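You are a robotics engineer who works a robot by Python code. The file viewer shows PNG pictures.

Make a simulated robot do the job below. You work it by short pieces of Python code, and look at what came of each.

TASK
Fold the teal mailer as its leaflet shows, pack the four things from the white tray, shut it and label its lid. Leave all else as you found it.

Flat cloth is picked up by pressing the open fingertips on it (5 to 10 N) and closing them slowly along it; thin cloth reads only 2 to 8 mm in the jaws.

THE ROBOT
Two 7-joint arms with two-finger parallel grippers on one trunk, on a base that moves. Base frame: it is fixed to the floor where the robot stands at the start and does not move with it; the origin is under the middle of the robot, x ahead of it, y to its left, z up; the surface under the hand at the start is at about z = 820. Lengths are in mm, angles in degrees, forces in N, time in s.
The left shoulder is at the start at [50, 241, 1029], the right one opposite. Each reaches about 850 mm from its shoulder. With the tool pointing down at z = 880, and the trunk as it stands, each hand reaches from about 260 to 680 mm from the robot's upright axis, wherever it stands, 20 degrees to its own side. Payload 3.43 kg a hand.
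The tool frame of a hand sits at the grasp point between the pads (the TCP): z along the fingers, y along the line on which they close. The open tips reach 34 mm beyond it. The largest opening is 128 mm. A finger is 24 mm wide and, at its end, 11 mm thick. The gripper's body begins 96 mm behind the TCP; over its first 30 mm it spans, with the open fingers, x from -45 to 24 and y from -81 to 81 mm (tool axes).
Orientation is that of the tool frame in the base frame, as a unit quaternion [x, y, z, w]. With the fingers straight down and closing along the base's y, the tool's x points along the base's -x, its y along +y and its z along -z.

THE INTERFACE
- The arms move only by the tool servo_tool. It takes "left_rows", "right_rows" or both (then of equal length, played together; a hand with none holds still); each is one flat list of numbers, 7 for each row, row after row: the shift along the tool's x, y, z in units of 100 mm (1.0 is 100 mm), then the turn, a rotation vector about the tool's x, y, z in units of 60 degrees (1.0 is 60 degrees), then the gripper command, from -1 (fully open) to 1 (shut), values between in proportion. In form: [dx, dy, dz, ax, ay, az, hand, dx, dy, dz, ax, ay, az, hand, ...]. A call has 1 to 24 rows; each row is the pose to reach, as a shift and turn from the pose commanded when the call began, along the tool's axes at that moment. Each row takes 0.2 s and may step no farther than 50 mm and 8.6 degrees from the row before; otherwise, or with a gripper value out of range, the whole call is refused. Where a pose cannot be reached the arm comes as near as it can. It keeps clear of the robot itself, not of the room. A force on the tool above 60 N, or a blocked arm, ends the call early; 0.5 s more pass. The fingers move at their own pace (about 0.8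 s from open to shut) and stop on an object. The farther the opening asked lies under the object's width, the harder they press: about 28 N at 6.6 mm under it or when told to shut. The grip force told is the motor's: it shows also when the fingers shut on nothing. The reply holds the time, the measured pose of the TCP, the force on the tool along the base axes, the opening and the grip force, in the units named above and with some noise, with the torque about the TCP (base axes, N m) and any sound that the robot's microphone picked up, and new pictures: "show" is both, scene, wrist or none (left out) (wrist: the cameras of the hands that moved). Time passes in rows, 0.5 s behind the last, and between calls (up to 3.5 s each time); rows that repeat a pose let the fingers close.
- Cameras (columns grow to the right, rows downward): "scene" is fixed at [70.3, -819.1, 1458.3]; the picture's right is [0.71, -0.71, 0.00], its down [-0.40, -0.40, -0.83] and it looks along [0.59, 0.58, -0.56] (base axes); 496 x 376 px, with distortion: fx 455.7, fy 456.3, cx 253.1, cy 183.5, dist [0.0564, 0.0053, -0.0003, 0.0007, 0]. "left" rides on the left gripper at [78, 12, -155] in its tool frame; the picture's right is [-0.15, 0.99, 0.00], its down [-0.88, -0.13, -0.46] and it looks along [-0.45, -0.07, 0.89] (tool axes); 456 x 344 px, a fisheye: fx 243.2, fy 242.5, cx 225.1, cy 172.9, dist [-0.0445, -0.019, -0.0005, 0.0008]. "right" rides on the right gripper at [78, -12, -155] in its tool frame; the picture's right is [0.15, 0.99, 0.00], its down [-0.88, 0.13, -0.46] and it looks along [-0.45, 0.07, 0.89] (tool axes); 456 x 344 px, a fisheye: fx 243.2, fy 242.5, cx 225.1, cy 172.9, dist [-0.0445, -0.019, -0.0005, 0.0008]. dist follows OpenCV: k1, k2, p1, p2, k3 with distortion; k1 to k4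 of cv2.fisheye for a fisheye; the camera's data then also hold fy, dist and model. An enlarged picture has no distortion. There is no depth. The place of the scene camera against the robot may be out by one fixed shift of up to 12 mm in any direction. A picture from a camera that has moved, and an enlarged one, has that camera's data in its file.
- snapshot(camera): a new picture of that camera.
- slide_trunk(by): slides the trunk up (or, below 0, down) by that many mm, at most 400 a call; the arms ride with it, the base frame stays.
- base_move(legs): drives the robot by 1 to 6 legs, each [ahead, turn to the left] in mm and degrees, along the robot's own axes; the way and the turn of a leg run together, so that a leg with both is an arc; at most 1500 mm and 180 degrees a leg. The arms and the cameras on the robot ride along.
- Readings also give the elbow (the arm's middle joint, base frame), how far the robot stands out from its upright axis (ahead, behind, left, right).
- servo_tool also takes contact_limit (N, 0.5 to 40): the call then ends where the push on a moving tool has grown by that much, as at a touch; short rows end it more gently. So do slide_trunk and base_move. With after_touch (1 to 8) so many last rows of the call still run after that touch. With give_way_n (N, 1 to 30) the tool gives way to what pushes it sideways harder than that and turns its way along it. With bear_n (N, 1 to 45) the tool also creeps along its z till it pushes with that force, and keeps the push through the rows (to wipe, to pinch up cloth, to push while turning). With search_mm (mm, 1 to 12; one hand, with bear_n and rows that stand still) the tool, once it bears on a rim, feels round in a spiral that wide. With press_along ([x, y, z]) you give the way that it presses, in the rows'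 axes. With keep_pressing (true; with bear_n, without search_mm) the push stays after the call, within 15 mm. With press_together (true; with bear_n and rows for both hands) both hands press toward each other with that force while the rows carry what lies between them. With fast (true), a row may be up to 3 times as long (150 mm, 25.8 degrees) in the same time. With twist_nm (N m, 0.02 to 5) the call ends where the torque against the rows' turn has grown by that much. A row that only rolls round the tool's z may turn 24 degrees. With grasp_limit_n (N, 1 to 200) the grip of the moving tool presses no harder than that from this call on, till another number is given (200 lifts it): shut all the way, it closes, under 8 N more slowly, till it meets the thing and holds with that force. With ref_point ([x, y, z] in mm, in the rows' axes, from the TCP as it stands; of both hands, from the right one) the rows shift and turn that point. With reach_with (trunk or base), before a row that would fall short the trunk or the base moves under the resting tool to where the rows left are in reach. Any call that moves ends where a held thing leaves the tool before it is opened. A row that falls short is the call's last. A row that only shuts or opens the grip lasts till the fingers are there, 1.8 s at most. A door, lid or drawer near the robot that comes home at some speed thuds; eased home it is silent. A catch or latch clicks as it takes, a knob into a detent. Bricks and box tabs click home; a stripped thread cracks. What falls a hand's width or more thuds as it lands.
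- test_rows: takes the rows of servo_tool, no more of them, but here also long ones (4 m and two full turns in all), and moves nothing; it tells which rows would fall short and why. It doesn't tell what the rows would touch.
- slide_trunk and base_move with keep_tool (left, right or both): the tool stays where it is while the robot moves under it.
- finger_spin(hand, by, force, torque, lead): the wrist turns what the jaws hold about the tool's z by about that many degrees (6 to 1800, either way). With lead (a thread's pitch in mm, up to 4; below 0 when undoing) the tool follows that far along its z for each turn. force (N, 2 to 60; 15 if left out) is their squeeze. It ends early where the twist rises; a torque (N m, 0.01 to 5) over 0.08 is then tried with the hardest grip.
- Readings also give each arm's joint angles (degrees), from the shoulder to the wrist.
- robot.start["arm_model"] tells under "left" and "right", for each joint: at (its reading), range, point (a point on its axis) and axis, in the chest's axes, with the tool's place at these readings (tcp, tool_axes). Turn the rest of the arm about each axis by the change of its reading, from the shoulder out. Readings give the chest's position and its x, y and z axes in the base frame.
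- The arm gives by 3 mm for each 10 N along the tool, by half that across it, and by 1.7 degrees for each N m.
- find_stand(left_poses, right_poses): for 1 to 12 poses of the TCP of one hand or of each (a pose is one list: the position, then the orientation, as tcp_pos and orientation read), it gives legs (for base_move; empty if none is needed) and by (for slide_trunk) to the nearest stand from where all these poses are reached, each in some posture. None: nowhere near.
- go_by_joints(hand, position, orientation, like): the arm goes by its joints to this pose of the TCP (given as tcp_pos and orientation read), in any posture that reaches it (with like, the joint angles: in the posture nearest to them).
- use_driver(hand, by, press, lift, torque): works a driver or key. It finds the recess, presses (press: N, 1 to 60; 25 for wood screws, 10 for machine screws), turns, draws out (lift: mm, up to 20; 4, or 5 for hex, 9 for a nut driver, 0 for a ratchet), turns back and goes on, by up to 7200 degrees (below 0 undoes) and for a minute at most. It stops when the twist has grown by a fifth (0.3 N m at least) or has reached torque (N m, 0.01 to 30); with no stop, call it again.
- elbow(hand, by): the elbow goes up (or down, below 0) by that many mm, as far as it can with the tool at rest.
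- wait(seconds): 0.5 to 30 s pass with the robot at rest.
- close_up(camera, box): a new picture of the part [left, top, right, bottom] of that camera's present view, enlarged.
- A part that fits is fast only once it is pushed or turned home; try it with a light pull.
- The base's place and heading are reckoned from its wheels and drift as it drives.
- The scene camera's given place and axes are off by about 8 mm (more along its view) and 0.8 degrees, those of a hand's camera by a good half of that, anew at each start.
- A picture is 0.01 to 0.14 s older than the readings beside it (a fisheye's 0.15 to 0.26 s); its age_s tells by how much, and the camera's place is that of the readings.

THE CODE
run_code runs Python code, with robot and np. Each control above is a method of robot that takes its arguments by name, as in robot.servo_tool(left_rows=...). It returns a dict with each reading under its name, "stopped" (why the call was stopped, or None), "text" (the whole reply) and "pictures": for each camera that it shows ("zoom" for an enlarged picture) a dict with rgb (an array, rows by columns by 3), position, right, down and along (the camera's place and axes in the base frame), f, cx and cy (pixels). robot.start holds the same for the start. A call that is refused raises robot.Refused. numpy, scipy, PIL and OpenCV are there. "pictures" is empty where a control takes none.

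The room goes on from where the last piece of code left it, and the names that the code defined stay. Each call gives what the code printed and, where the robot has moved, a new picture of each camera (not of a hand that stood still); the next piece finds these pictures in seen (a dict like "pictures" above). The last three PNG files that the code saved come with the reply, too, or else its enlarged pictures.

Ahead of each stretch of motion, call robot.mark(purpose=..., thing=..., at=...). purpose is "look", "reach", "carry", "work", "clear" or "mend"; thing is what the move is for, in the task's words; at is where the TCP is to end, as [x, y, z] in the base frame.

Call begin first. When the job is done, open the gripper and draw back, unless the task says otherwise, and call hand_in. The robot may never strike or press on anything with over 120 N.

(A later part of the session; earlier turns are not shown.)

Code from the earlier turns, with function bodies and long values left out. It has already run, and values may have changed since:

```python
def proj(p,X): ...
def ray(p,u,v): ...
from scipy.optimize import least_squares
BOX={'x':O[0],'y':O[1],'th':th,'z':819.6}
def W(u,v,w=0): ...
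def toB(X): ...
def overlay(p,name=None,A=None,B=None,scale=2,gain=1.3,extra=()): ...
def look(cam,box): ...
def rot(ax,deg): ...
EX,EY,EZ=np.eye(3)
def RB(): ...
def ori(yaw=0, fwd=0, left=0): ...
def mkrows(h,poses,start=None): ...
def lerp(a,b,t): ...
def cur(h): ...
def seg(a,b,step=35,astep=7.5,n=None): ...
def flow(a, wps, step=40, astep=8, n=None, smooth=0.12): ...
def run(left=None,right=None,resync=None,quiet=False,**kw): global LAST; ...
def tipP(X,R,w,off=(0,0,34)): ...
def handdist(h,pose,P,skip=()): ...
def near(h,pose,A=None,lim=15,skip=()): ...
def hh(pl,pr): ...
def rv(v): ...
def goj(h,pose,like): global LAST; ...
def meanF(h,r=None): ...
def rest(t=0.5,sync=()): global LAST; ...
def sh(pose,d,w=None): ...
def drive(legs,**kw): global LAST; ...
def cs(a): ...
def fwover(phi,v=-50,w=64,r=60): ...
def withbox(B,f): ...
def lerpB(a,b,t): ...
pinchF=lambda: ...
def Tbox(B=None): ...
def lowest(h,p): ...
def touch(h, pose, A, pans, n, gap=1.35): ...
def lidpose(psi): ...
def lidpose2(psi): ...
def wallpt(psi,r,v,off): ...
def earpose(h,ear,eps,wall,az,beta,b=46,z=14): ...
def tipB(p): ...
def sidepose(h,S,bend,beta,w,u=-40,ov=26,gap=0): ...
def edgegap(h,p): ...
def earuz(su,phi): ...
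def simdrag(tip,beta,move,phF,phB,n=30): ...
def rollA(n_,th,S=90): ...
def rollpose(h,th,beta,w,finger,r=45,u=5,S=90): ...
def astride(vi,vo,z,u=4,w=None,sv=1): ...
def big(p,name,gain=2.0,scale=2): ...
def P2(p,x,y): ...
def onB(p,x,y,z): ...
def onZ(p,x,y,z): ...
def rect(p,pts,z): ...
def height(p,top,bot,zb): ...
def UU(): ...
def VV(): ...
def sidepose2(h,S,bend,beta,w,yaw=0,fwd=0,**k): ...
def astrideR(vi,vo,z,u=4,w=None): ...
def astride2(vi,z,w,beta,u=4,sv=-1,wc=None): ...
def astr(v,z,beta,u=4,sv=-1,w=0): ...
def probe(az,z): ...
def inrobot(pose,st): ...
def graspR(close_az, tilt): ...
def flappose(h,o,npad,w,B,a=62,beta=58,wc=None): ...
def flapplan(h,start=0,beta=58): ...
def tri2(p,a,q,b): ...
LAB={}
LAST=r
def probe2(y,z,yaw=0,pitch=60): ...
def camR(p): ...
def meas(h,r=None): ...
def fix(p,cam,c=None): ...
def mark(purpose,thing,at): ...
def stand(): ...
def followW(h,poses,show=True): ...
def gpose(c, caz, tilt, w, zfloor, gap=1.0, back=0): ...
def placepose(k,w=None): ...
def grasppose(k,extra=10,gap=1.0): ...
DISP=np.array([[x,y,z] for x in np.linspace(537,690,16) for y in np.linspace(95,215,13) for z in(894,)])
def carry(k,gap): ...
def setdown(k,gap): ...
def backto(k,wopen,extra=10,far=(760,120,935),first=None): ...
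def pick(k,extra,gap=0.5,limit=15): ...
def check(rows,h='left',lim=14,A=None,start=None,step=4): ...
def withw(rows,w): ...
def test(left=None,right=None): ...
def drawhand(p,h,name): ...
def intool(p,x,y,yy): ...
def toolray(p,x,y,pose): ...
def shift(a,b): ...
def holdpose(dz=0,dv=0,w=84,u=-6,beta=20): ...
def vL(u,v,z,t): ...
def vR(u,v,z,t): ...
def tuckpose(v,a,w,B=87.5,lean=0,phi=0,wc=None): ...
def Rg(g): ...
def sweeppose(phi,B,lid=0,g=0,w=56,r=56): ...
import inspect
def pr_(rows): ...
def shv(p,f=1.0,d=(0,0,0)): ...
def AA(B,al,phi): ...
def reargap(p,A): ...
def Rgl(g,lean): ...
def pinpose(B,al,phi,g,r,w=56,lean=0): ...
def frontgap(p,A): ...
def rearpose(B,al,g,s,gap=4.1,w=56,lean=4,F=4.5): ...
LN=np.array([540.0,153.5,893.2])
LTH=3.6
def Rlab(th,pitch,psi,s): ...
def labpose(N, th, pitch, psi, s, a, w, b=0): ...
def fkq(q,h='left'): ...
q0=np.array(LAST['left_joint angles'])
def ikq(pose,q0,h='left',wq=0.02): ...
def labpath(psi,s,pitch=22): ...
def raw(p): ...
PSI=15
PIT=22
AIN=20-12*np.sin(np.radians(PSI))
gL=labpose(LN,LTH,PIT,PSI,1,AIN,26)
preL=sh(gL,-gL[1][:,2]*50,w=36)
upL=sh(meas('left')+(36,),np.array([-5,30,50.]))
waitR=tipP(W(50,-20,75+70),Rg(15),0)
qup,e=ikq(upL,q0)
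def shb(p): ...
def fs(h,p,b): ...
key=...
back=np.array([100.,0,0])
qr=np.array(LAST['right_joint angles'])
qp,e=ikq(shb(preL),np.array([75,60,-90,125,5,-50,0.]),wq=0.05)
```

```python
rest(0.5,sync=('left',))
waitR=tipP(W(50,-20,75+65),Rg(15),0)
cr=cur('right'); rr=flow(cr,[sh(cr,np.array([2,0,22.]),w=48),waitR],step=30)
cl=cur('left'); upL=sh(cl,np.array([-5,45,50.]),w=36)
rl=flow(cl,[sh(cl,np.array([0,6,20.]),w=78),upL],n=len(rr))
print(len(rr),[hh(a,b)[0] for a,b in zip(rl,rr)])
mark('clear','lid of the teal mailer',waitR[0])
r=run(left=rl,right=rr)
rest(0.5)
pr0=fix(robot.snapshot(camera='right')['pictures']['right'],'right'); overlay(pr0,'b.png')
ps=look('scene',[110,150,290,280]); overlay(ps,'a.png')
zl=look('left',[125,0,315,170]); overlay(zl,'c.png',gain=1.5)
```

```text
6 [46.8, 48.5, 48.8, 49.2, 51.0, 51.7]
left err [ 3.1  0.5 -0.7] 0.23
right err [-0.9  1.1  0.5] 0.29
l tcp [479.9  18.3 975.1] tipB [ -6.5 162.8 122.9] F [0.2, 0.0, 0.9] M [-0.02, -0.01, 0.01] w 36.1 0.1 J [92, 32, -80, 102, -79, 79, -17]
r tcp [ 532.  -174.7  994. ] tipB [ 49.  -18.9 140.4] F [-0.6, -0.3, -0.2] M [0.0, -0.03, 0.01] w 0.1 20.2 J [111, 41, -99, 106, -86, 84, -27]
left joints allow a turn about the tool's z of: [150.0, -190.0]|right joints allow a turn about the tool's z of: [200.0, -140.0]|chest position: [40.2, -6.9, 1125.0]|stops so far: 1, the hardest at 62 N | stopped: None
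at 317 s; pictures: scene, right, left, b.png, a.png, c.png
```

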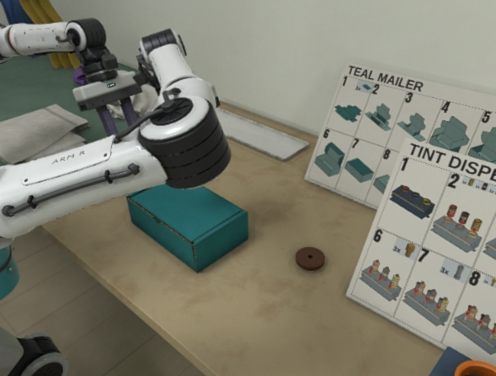

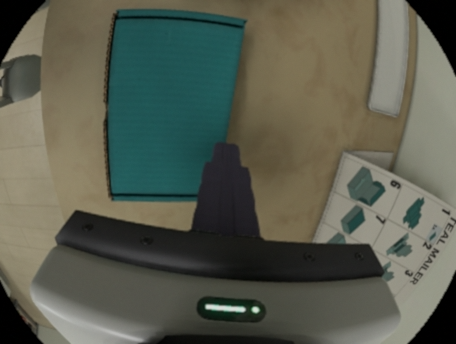

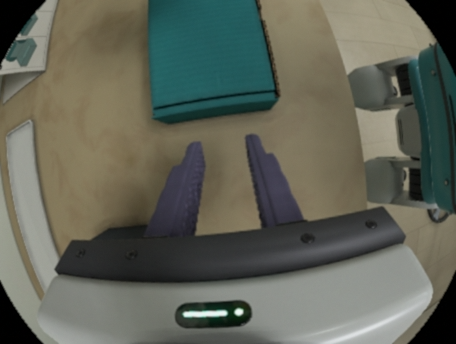

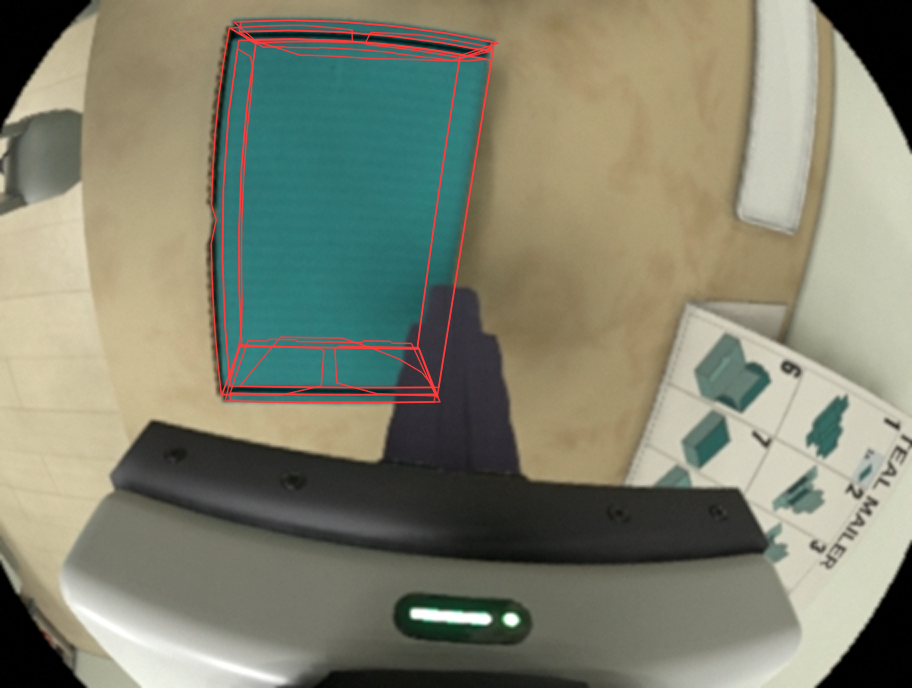

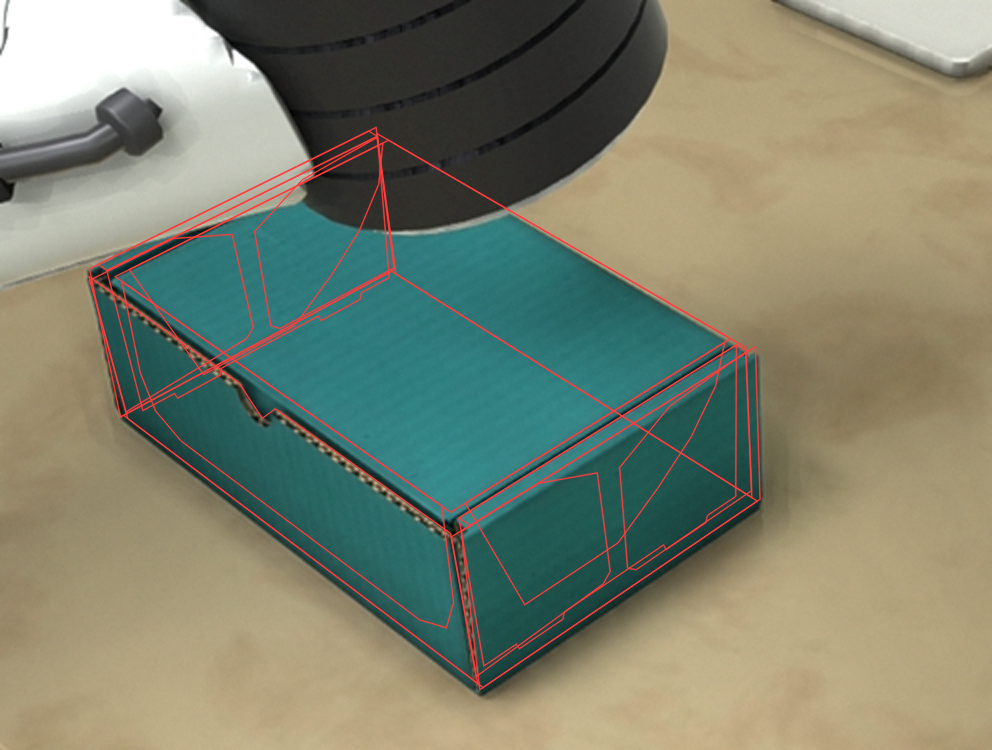

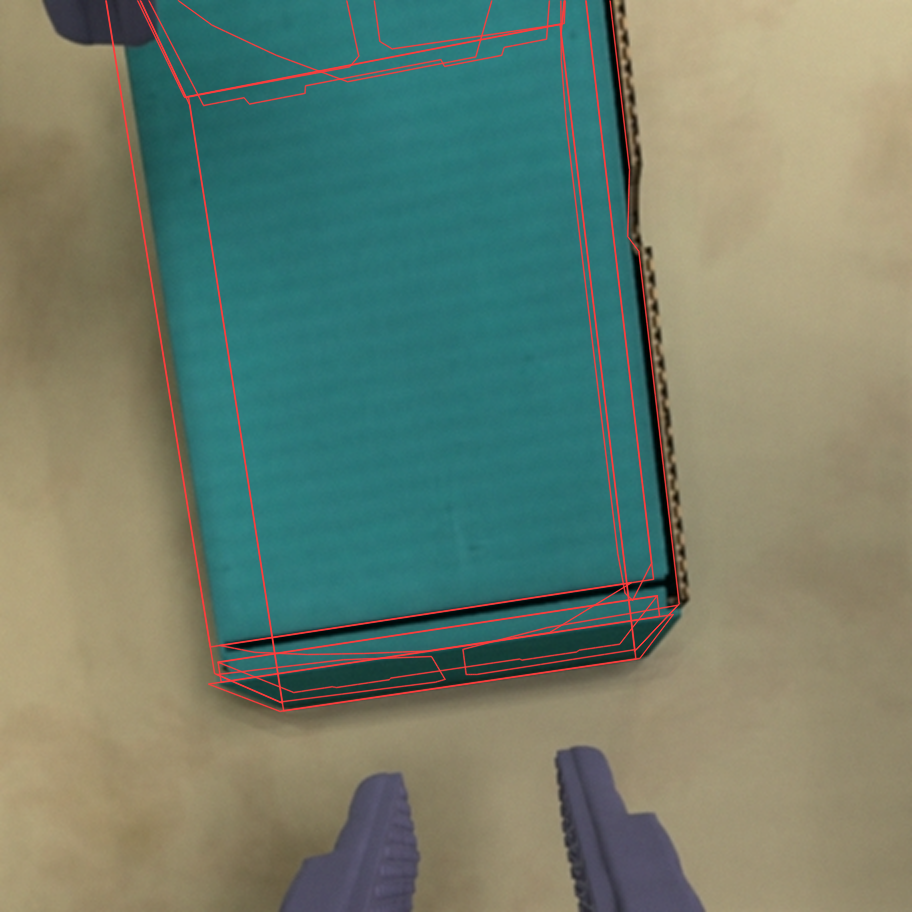

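```python
mark('reach','label',preL[0])
r=drive([[-110,0]],keep_tool='right')
rest(0.5,sync=('left','right'))
print(LAST['text'])
pr1=fix(robot.snapshot(camera='right')['pictures']['right'],'right'); overlay(pr1,'b.png')
ps=look('scene',[60,70,200,176]); overlay(ps,'a.png',extra=[LAB['nr'][0],LAB['nl'][0],LAB['fr'],LAB['fl'],LAB['barR'][0],LAB['barL'][0]]);
```

```text
l tcp [370.2  17.6 974.6] tipB [-116.1  165.1  122.4] F [-0.6, -0.2, 1.1] M [0.0, -0.01, -0.01] w 36.1 0.1 J [92, 32, -81, 103, -80, 79, -17]
r tcp [ 533.5 -174.7  993.6] tipB [ 50.5 -18.9 140. ] F [-0.7, -0.2, -0.1] M [-0.02, 0.02, -0.01] w 0.1 20.2 J [106, 29, -99, 76, -86, 82, -45]
chest position: [-69.4, -6.5, 1128.5]|stops so far: 1, the hardest at 62 N | stopped: None
[-73.2, -10.1, 0.2]
clock: 320.1
left_tcp_pos: [369.8, 16.5, 974.6]
left_orientation: [0.702, -0.686, 0.137, 0.134]
left_contact_force: [-0.1, 0.6, -0.2]
left_mean force: [-0.13, 0.2, 0.13]
left_torque: [-0.02, -0.01, 0.02]
left_gripper_width: 36.1
left_finger_force: 0.1
left_joint angles: [91.8, 31.6, -80.6, 102.6, -79.7, 78.6, -17.4]
left_elbow: [255.5, 379.9, 1140.9]
right_tcp_pos: [532.5, -176.2, 993.9]
right_orientation: [0.693, 0.71, 0.092, 0.089]
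right_contact_force: [0.0, 0.6, 0.3]
right_mean force: [0.33, -0.18, -0.3]
right_torque: [0.01, 0.02, 0.0]
right_gripper_width: 0.1
right_finger_force: 20.6
right_joint angles: [106.5, 28.7, -99.3, 75.8, -86.1, 81.9, -44.8]
right_elbow: [251.0, -380.3, 1204.2]
trunk travel left (down, up): [-300.0, 101.0]
robot x, y, heading: [-73.3, -10.1, 0.2]
stands out: [641.0, 280.0, 448.0, 440.0]
chest position: [-69.6, -6.5, 1128.5]
chest axes: [[1.0, -0.0016, 0.0], [0.0016, 1.0, 0.0], [0.0, 0.0, 1.0]]
stops so far: 1, the hardest at 62 N
at 320 s; pictures: scene, left, b.png, a.png
```

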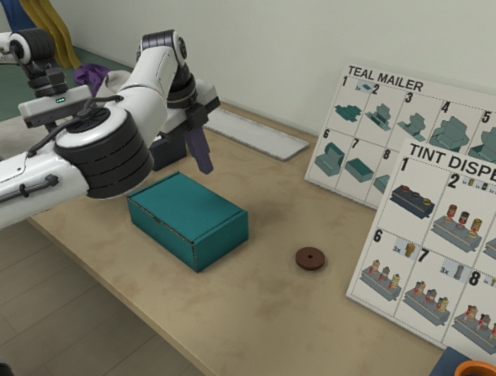

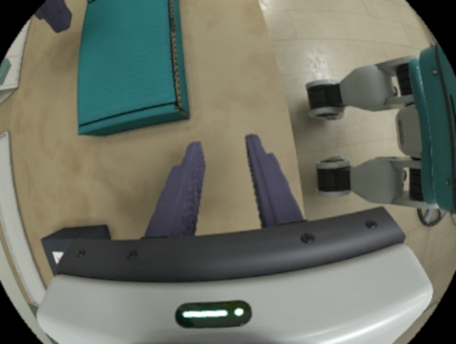

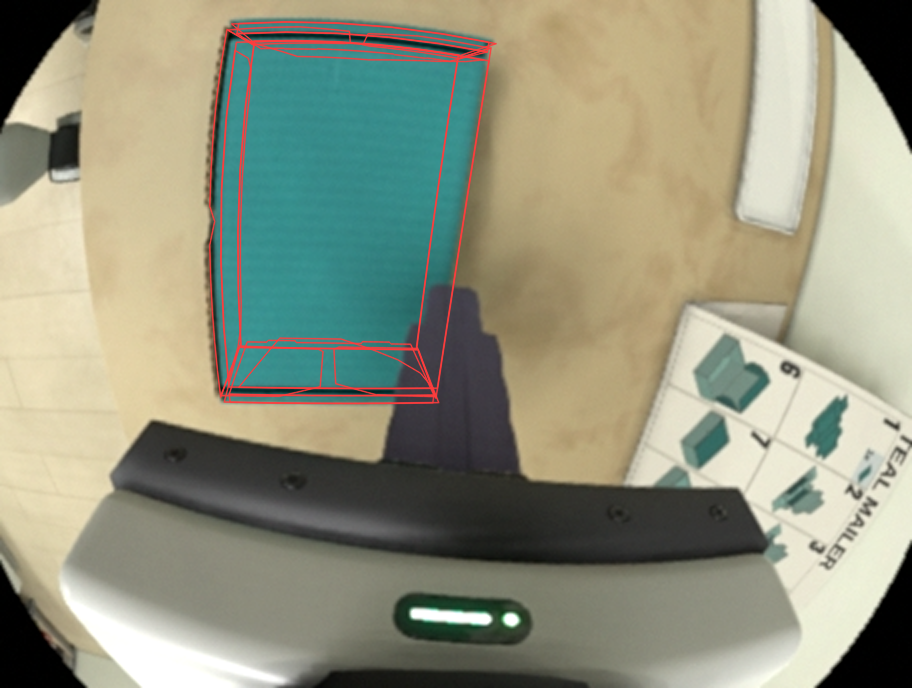

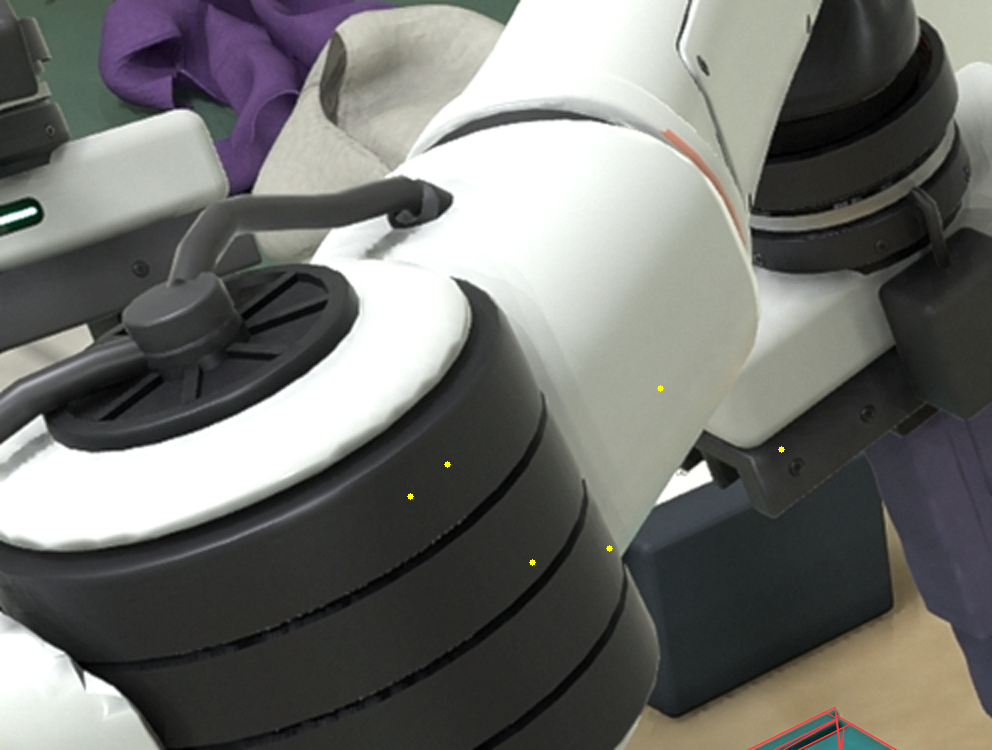

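```python
q0=np.array(LAST['left_joint angles'])
qp,e=ikq(preL,np.array([75,60,-90,125,5,-50,0.]),wq=0.05); print(qp.round(),e)
worst=1e9
for t in np.linspace(0,1,11):
    p,R,pts=fkq(q0+(qp-q0)*t); P=(p,R,36)
    d=hh(P,cur('right'))[0]; dd=handdist('left',P,DISP)[0]; worst=min(worst,d,dd,lowest('left',P))
    print(P[0].round(),'low',lowest('left',P).round(),'disp',dd,near('left',P,lim=40),'hh',d,'elbow',pts[3].round())
if worst>25:
    mark('reach','label',preL[0])
    r=goj('left',preL,qp); rest(0.5,sync=('left',))
    pl1=fix(robot.snapshot(camera='left')['pictures']['left'],'left')
    ex=[LAB['nr'][0],LAB['nl'][0],LAB['fr'],LAB['fl'],LAB['barR'][0],LAB['barL'][0]]
    overlay(pl1,'a.png',extra=ex,gain=1.1)
```

```text
[ 68.  59. -93. 126.  -3. -56.   4.] 0.02224217210821817
[370.  18. 974.] low 118.0 disp 164.9 {} hh 86.6 elbow [ 255.  380. 1140.]
[349. -20. 980.] low 122.0 disp 166.7 {} hh 87.1 elbow [ 248.  393. 1129.]
[338. -49. 997.] low 139.0 disp 170.1 {} hh 90.0 elbow [ 240.  405. 1118.]
[ 339.  -67. 1020.] low 163.0 disp 178.5 {} hh 101.5 elbow [ 231.  417. 1108.]
[ 354.  -72. 1043.] low 165.0 disp 183.2 {} hh 80.1 elbow [ 221.  429. 1098.]
[ 381.  -63. 1058.] low 159.0 disp 172.3 {} hh 67.8 elbow [ 210.  440. 1090.]
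[ 416.  -39. 1059.] low 150.0 disp 151.7 {} hh 45.6 elbow [ 198.  451. 1082.]
[ 4.500e+02 -1.000e+00  1.044e+03] low 136.0 disp 134.4 {} hh 62.3 elbow [ 186.  461. 1075.]
[ 477.   48. 1013.] low 116.0 disp 105.8 {} hh 124.7 elbow [ 173.  471. 1070.]
[488. 107. 969.] low 88.0 disp 43.7 {} hh 195.2 elbow [ 160.  480. 1065.]
[479. 171. 917.] low 55.0 disp 32.1 {} hh 244.8 elbow [ 146.  489. 1062.]
err [ 1.   0.6 -0.4] 0.2774651567652642
l tcp [480.2 172.  916.9] tipB [ 29.  321.5  83.9] F [-0.5, 0.3, -0.7] M [0.0, 0.0, -0.02] w 36.1 0.1 J [66, 59, -90, 127, -2, -56, 2]
r tcp [ 533.2 -174.8  993.8] tipB [ 50.2 -19.  140.2] F [0.1, 0.9, 0.5] M [0.0, 0.04, -0.01] w 0.1 20.3 J [106, 29, -99, 76, -86, 82, -45]
chest position: [-70.0, -6.5, 1128.1]|stops so far: 1, the hardest at 62 N | stopped: None
at 324 s; pictures: scene, left, a.png
```

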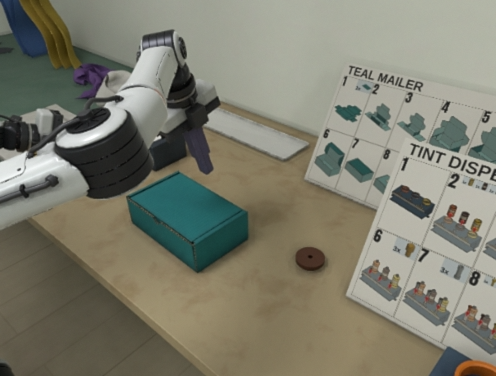

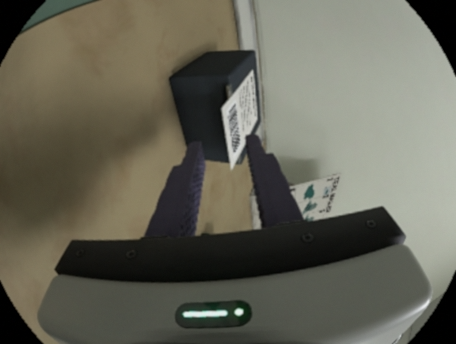

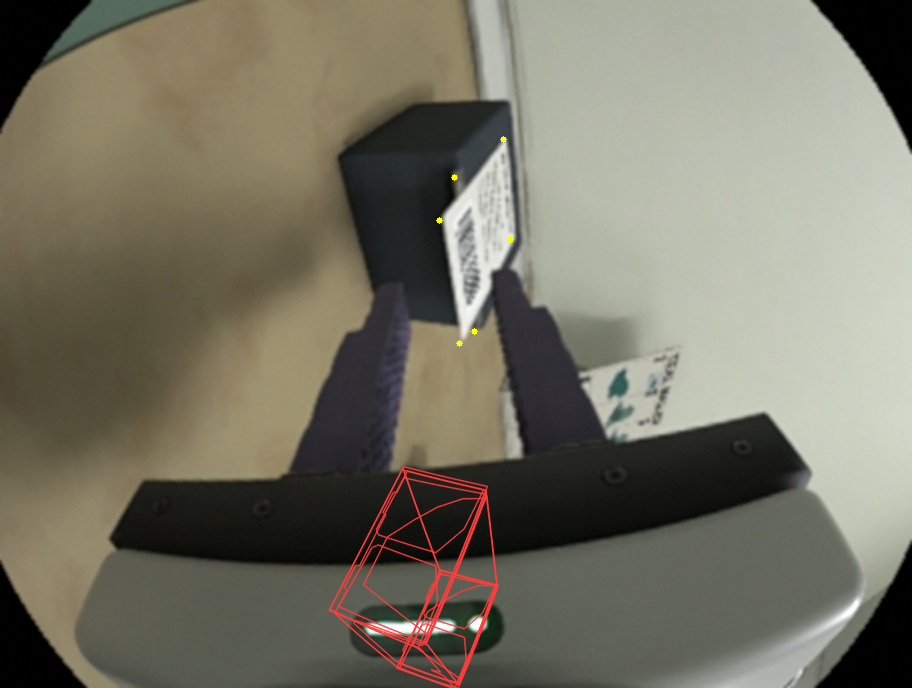

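```python
zl=look('left',[180,60,300,180]); overlay(zl,'a.png',extra=ex,gain=1.4)
big(zl,'b.png',2.5)
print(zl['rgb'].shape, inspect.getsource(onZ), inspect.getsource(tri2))
```

```text
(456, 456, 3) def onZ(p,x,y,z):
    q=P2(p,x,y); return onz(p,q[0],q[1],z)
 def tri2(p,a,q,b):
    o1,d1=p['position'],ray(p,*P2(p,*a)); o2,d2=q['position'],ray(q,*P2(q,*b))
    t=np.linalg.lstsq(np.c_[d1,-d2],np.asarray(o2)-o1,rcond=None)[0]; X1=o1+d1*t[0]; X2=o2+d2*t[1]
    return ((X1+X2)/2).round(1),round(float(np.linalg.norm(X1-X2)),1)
at 324 s; pictures: a.png, b.png
```

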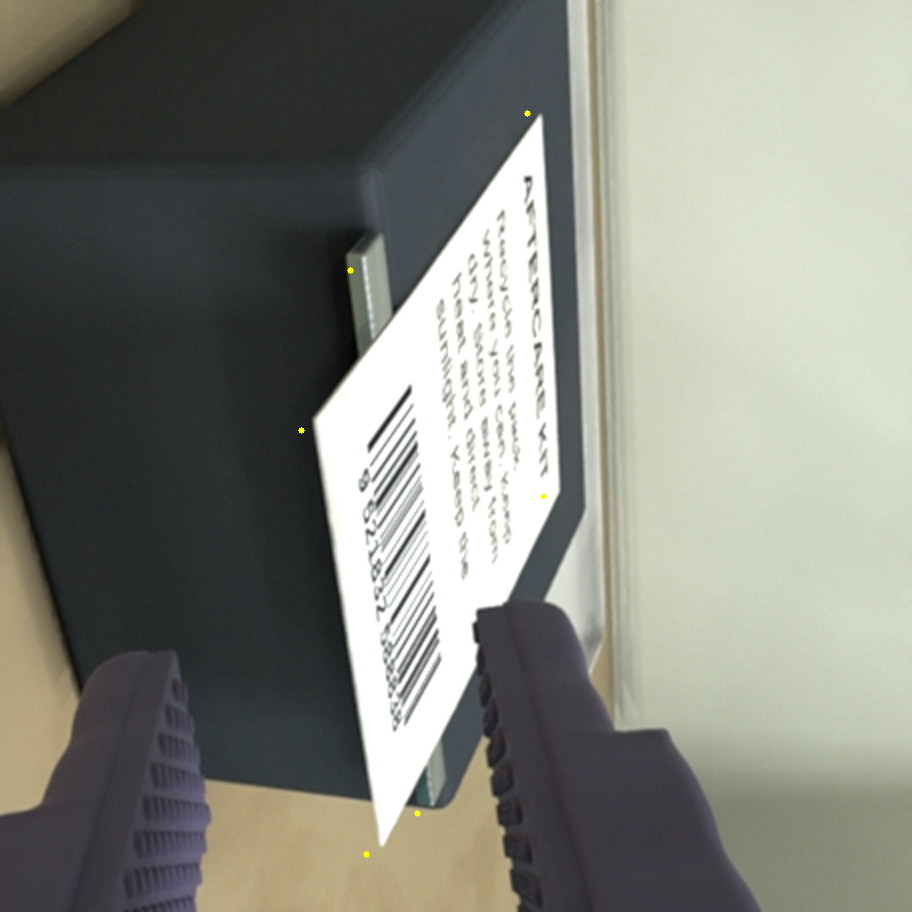

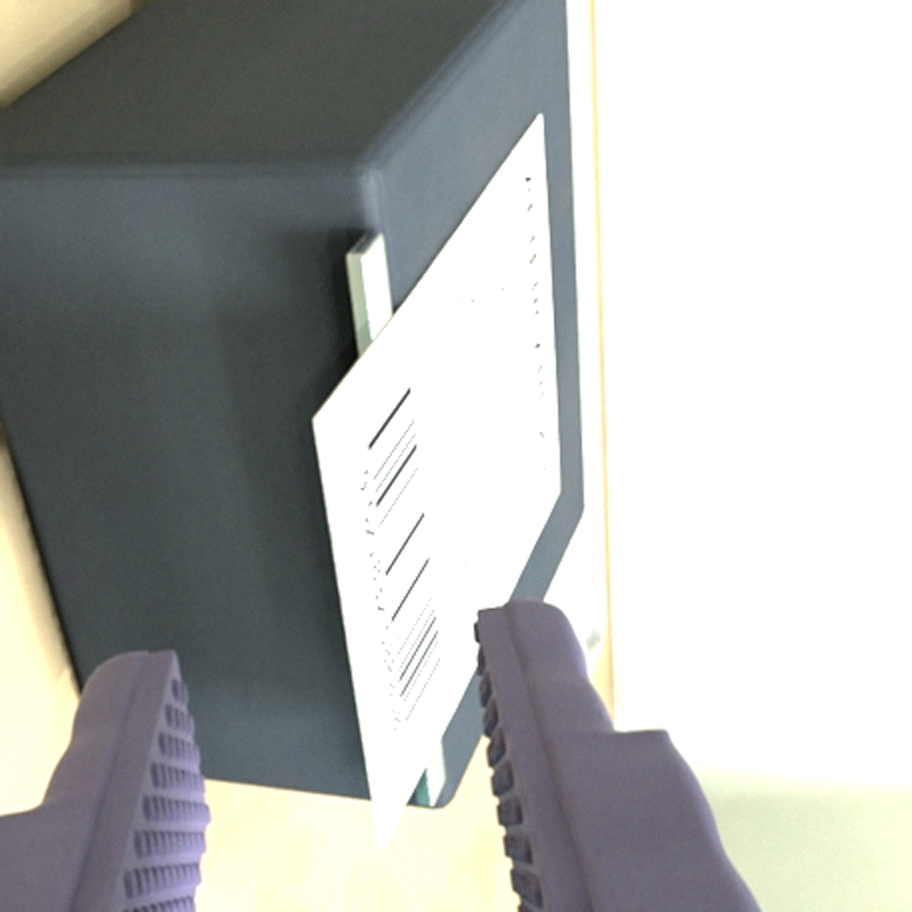

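```python
obsL={'nl':(314,419),'nr':(381,846),'fl':(541,114),'fr':(560,492)}
loc={'nl':(0,38),'nr':(0,-38),'fl':(114,38),'fr':(114,-38)}
def resL(x):
    r=[]
    for k,(px,py) in obsL.items():
        X=x[:3]+rot(EZ,x[3])@np.array([*loc[k],0.]); d=ray(zl,*P2(zl,px,py)); D=X-zl['position']; r+=list(D-d*(D@d))
    return np.r_[r,0.1*(x[:3]-LN)]
s=least_squares(resL,np.r_[LN,LTH]); print(s.x.round(1),np.linalg.norm(s.fun[:12].reshape(4,3),axis=1).round(1))
N1=s.x[:3]; th1=s.x[3]
for q in ((358,254),(428,806)):
    X=onZ(zl,*q,N1[2]-0.5); print('bar',X,rot(EZ,-th1)@(X-N1))
# camera check against the fingertips
m=meas('left')
for off in ((12,18,34),(12,-18,34)):
    print(off,((proj(zl,m[0]+m[1]@np.array(off))+.5)*2-.5).round())
```

```text
[541.  154.7 895.7   3.4] [0.6 0.5 0.3 0.7]
bar [559.77516142 206.62084598 895.16581744] [21.79100175 50.71069359 -0.5       ]
bar [566.53791274 108.01521105 895.16581744] [ 22.77586466 -48.12166999  -0.5       ]
(12, 18, 34) [463. 604.]
(12, -18, 34) [177. 643.]
at 324 s; pictures: none, as the robot has not moved
```

```python
N1=np.array([540.7,154.5,894.9]); th1=3.4
def labtip(X,th,pitch,w): return tipP(X,Rlab(th,pitch,PSI,1),w)
AH=15.2
T0=N1+rot(EZ,th1)@np.array([AH,0,0.4])
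gL=labtip(T0,th1,PIT,30)
app=flow(cur('left'),[gL],n=4); shut=(gL[0],gL[1],0)
def peelrows(theta=35,n=7,p1=30,extra=14):
    out=[]
    for i in range(1,n+1):
        l=(114-AH+extra)*i/n; t=np.radians(theta)
        out.append(labtip(T0+rot(EZ,th1)@np.array([min(l,114-AH)*(1-np.cos(t)),0,l*np.sin(t)]),th1,PIT+(p1-PIT)*min(1,i/4),0))
    return out
pe=peelrows()
over=labpose(W(-58,-20,75+65),BOX['th'],PIT,PSI,1,AIN,0)
test(left=app+[shut]+pe+seg(pe[-1],over,40))
mark('reach','label',gL[0])
r=run(left=app+[shut],contact_limit=None) if False else run(left=app+[shut])
rest(0.5); print(meanF('left'))
zl2=look('left',[150,30,310,190]); big(zl2,'a.png',1.3)
```

```text
every row is in reach
left err [-0.1 -0.2  8.1] 1.5
l tcp [524.8 162.1 915.7] tipB [ 73.5 310.2  83.5] F [-0.6, 0.0, 8.5] M [-0.04, -0.47, 0.08] w 0.3 27.8 J [67, 53, -89, 117, -2, -52, 1]
r tcp [ 533.  -174.6  995. ] tipB [ 50.  -18.8 141.4] F [0.0, 0.0, 0.0] M [0.03, 0.01, 0.0] w 0.1 20.3 J [106, 29, -99, 76, -86, 82, -45]
left joints allow a turn about the tool's z of: [220.0, -260.0]|chest position: [-70.2, -6.3, 1129.7]|stops so far: 1, the hardest at 62 N | stopped: None
[0.09532571 0.54755183 7.83      ]
at 327 s; pictures: scene, left, a.png
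```

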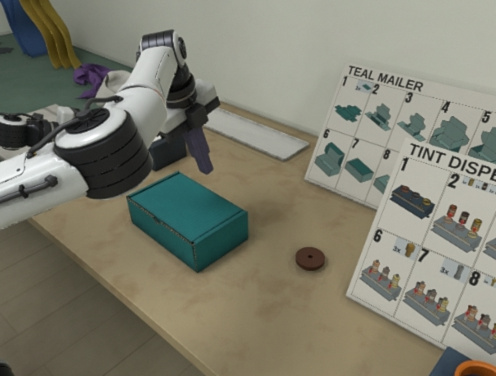

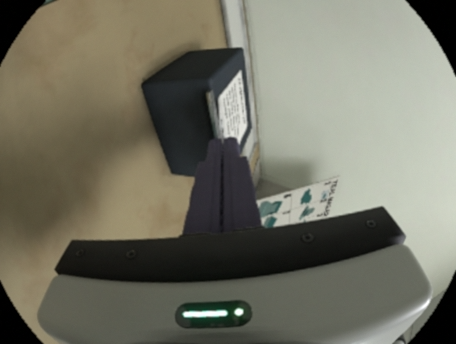

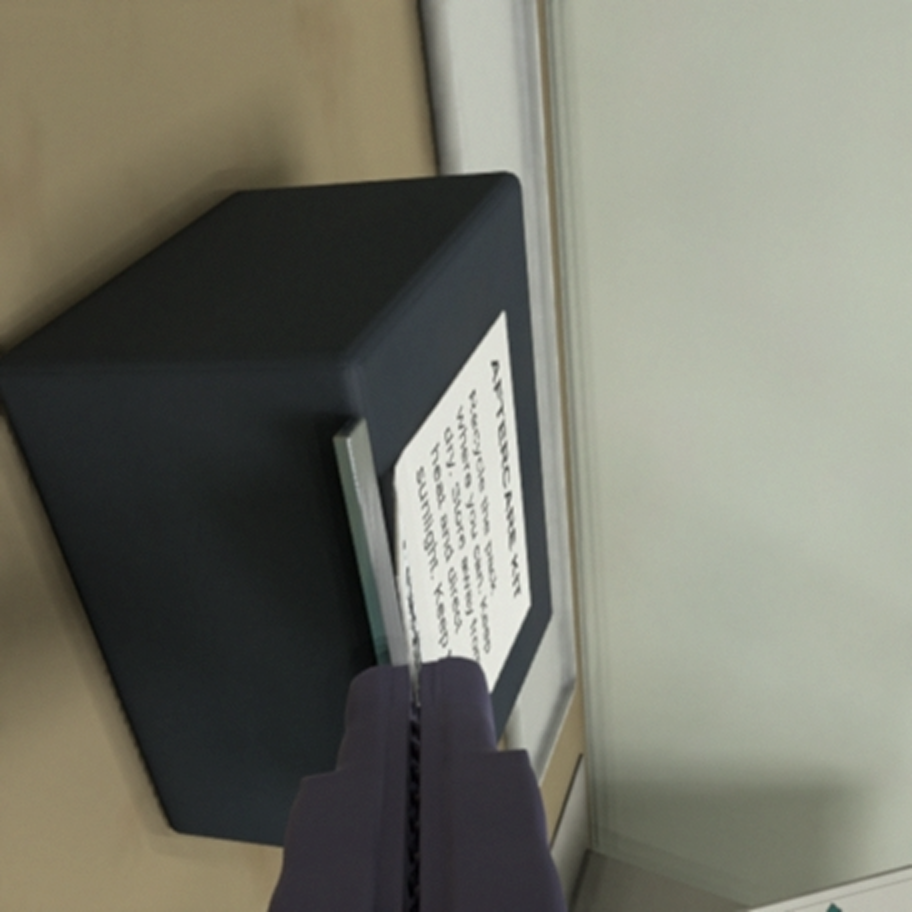

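```python
for q in ((395,466),(504,312),(529,604)):
    X=onZ(zl2,*q,895.5); print(X.round(1),(rot(EZ,-th1)@(X-N1)).round(1))
m=meas('left'); tip=m[0]+m[1][:,2]*34; print((rot(EZ,-th1)@(tip-N1)).round(1), (rot(EZ,-th1)@m[1]).round(3))
z=look('left',[205,80,260,165]); big(z,'a.png',1.2)
```

```text
[579.2 193.5 895.5] [40.7 36.7  0.6]
[653.2 198.1 895.5] [114.9  36.8   0.6]
[657.8 123.2 895.5] [115.  -38.2   0.6]
[15.3 -0.4  9.1] [[ 0.241  0.349  0.906]
 [ 0.966  0.    -0.257]
 [-0.09   0.937 -0.337]]
at 327 s; pictures: a.png
```

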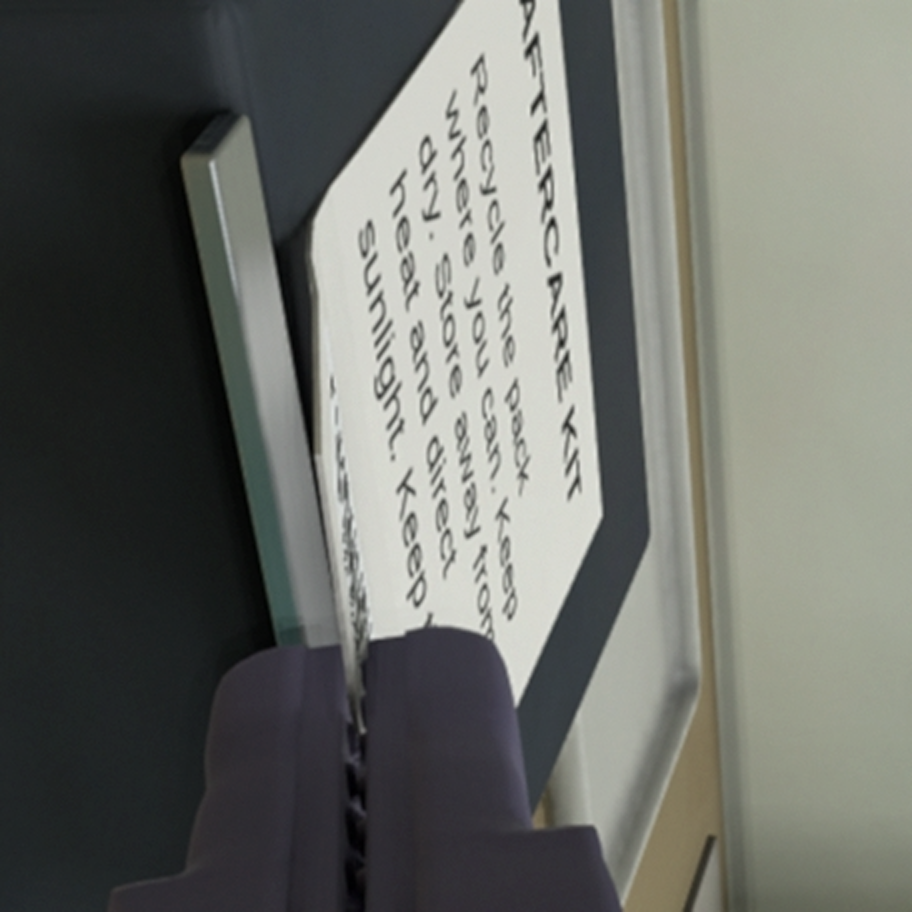

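```python
H1=N1+rot(EZ,th1)@np.array([38.5,0,0.5])
def lab1(H,th,pitch,w=0):
    # H: the label's first bend line (middle); fingertips 23.7 mm before it
    return tipP(np.asarray(H,float)-rot(EZ,th)@rot(EY,pitch)@np.array([24.3,0,0]),Rlab(th,pitch,PSI,1),w)
print(lab1(H1,th1,20.4)[0]-meas('left')[0])
pe=[lab1(H1+rot(EZ,th1)@np.array([dx,0,dz]),th1,p) for dx,dz,p in [(0,1,22),(0.6,6,22),(2,12,22),(4,18,23),(6,24,23),(8,31,24),(9.5,39,24),(9.5,48,24),(7,58,23),(3,68,22)]]
mark('work','label',pe[-1][0])
r=run(left=pe,contact_limit=16)
rest(0.5); print(meanF('left'))
pl2=fix(robot.snapshot(camera='left')['pictures']['left'],'left')
z=look('left',[130,20,310,200]); big(z,'a.png',1.2)
ps=look('scene',[60,70,260,220]); big(ps,'b.png',1.2)
```

```text
[ 0.40941133  0.4416965  -0.18207799]
left err [-1.   1.2  0.7] 0.09
l tcp [527.7 163.8 985.5] tipB [ 76.2 311.8 152.5] F [0.0, -0.4, -0.1] M [0.02, 0.0, 0.0] w 0.2 27.3 J [77, 55, -87, 120, 14, -54, -7]
r tcp [ 533.5 -174.6  994.6] tipB [ 50.5 -18.8 141. ] F [0.1, 0.1, 0.0] M [-0.03, 0.0, -0.01] w 0.1 20.7 J [106, 29, -99, 76, -86, 82, -45]
left joints allow a turn about the tool's z of: [210.0, -270.0]|chest position: [-70.0, -8.5, 1130.8]|stops so far: 1, the hardest at 62 N | stopped: None
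[-0.19601299  0.14552974 -0.17      ]
at 331 s; pictures: scene, left, a.png, b.png
```

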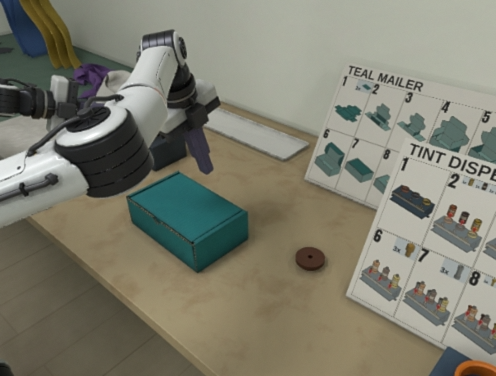

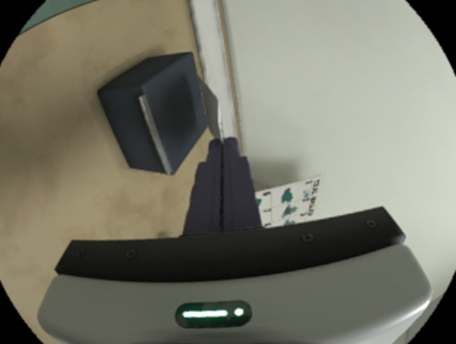

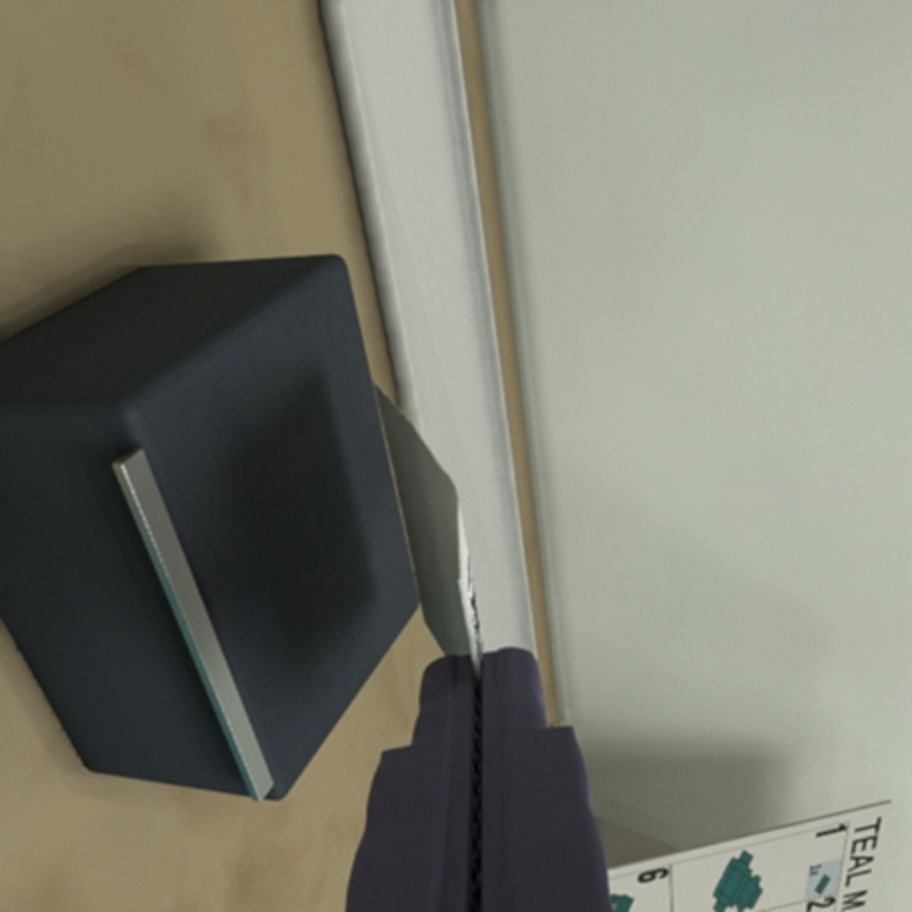

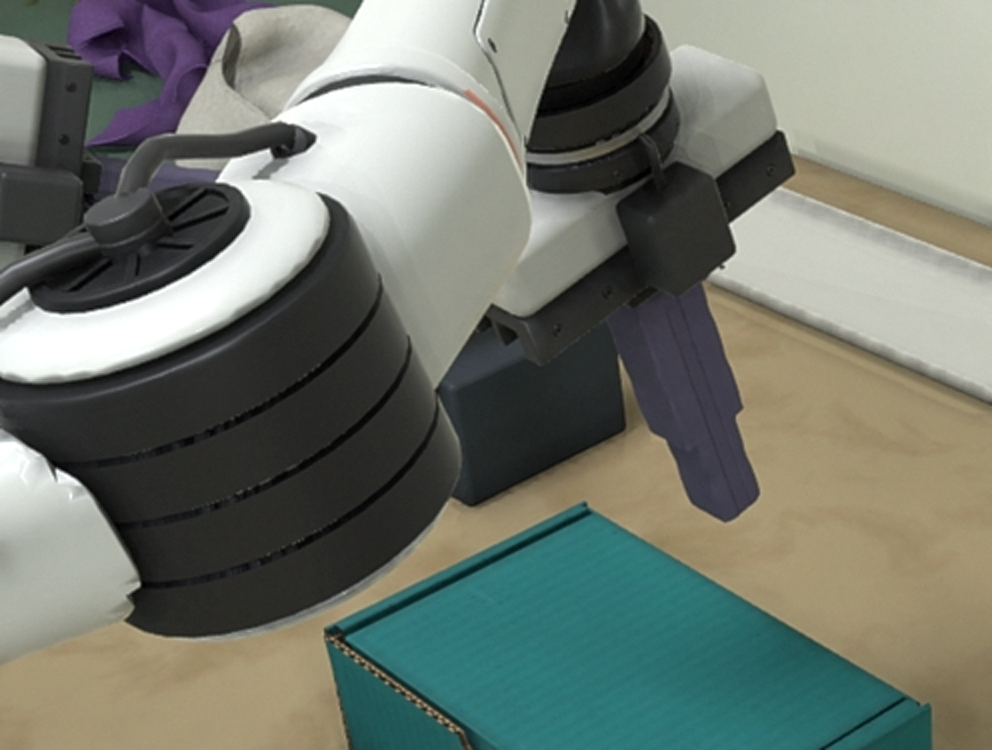

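```python
def onplane(p,px,py,P0,n):
    d=ray(p,*P2(p,px,py)); o=p['position']; return o+d*((np.asarray(P0)-o)@n)/(d@n)
def labframe(m=None):
    m=m or meas('left'); tip=m[0]+m[1][:,2]*34
    Q=m[1]@Rlab(0,0,PSI,1).T   # jaw frame: x along the label, y across, z its normal
    return tip,Q
tip,Q=labframe(); ey=Q[:,1]
z=look('left',[190,85,240,155]); big(z,'a.png',1.5); print(z['rgb'].shape)
zz=look('left',[130,20,310,200])
for nm,q,b in (('h1',(457,492),38),('h2',(415,428),38),('fl',(375,384),38),('fr',(425,620),-38)):
    X=onplane(zz,*q,tip+ey*b,ey); print(nm,X.round(1),(Q.T@(X-tip)).round(1),(rot(EZ,-th1)@(X-tip)).round(1))
```

```text
(456, 456, 3)
h1 [575.1 195.9 966.5] [19.7 38.   1. ] [18.6 38.  -6.4]
h2 [605.6 197.8 944.2] [56.4 38.  -8.2] [ 49.2  38.  -28.7]
fl [632.3 199.4 921.6] [ 89.6  38.  -19.2] [ 75.9  38.1 -51.3]
fr [643.4 123.9 917.8] [ 97.2 -38.  -20.1] [ 82.6 -37.9 -55. ]
at 331 s; pictures: a.png
```

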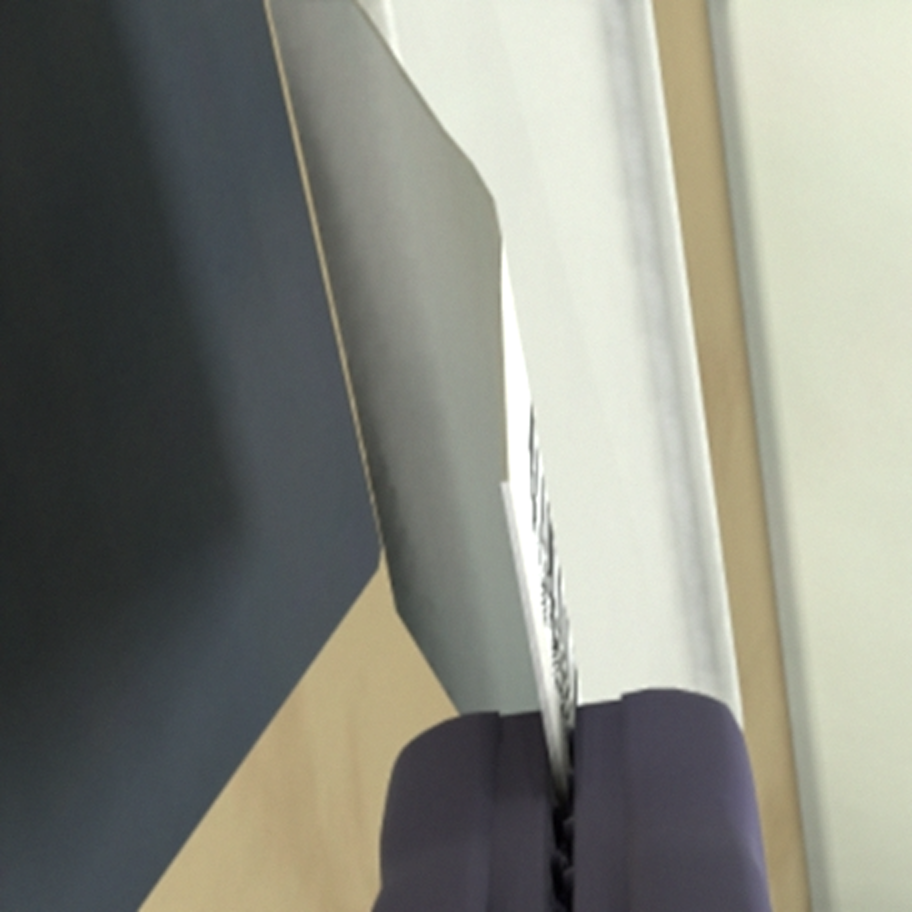

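```python
ZL=75.3
def holdlab(u,v,z,pitch,dth=0,w=0): return labtip(W(u,v,z),BOX['th']+dth,pitch,w)
hov=holdlab(-34,-20,ZL+14+36,10)
cl=cur('left'); mid=lerp(cl,hov,0.5); mid=(mid[0]+np.array([-8,0,8.]),mid[1],0)
rl=flow(cl,[mid,hov],step=32)
Rp=ori(0)
def dab(u,v,z,w=40): return tipP(W(u,v,z),Rp,w)
wait2=dab(38,-20,ZL+58)
rr=flow(cur('right'),[wait2],n=len(rl))
print(len(rl),(RB().T@Rp).round(2))
for a,b in zip(rl,rr):
    t,Q=labframe(a); far=t+Q@np.array([95,0,-20.]); h2=t+Q@np.array([57,0,-8.])
    P=np.array([t+Q@np.array([x,y,zz]) for x,zz in((22,0),(40,-4),(57,-8),(76,-14),(95,-20)) for y in(-38,-19,0,19,38)])
    print(toB(t).round(),'far',toB(far).round(),'hh',hh(a,b)[0],'label-right hand',handdist('right',b,P)[0])
test(left=rl,right=rr);
```

```text
14 [[-1.  0.  0.]
 [-0.  1.  0.]
 [ 0.  0. -1.]]
[ 71. 295. 151.] far [152. 298.  98.] hh 204.4 label-right hand 256.1
[ 62. 270. 150.] far [144. 272.  98.] hh 184.6 label-right hand 237.6
[ 52. 245. 150.] far [135. 247.  99.] hh 164.9 label-right hand 209.6
[ 42. 219. 149.] far [126. 221.  99.] hh 146.6 label-right hand 181.7
[ 32. 194. 148.] far [117. 196. 100.] hh 130.3 label-right hand 154.2
[ 23. 169. 147.] far [108. 170. 101.] hh 116.3 label-right hand 127.1
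[ 14. 143. 146.] far [ 99. 144. 100.] hh 105.0 label-right hand 99.9
[  6. 117. 143.] far [ 92. 118.  99.] hh 96.9 label-right hand 72.7
[ -2.  91. 140.] far [85. 92. 97.] hh 83.8 label-right hand 46.6
[ -9.  65. 136.] far [79. 66. 95.] hh 66.1 label-right hand 24.3
[-17.  40. 133.] far [72. 40. 93.] hh 55.8 label-right hand 18.1
[-24.  14. 130.] far [65. 14. 92.] hh 52.7 label-right hand 21.4
[-31.  -8. 127.] far [59. -8. 90.] hh 53.2 label-right hand 24.4
[-34. -20. 125.] far [ 56. -20.  89.] hh 55.7 label-right hand 26.3
every row is in reach
at 331 s; pictures: scene
```

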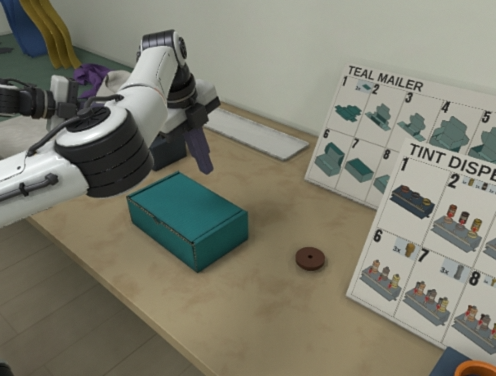

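```python
mark('carry','label',hov[0])
r=run(left=rl,right=rr)
rest(1.0)
def labpts(m=None):
    t,Q=labframe(m); return [t+Q@np.array([x,y,zz]) for x,zz in((-16,0),(22,0),(58.5,-9),(94.5,-21)) for y in(-38,38)]
tg=[W(u,v,ZL) for u in(-58,56) for v in(-58,18)]
pr=fix(robot.snapshot(camera='right')['pictures']['right'],'right'); overlay(pr,'b.png',extra=labpts(),gain=1.1)
ps=look('scene',[120,160,260,266]); overlay(ps,'a.png',extra=labpts(),gain=1.0)
zl=look('left',[150,60,290,200]); overlay(zl,'c.png',extra=labpts(),gain=1.2);
```

```text
left err [-1.9  0.1 -2.4] 0.39
right err [-0.4 -0.6  0.9] 0.26
l tcp [ 423.3 -170.   949.3] tipB [-35.9 -19.8 122.8] F [-0.6, -0.1, 0.6] M [0.0, -0.01, -0.02] w 0.2 28.0 J [67, -7, -97, 97, -14, -92, 4]
r tcp [ 529.3 -176.5  988.9] tipB [ 37.4 -20.7 134.2] F [0.8, 0.5, -0.1] M [0.05, 0.04, -0.02] w 40.3 0.2 J [102, 19, -94, 54, -80, 96, -147]
left joints allow a turn about the tool's z of: [110.0, -150.0]|right joints allow a turn about the tool's z of: [320.0, -20.0]|chest position: [-68.9, -6.6, 1128.6]|stops so far: 1, the hardest at 62 N | stopped: None
at 335 s; pictures: scene, right, left, b.png, a.png, c.png
```

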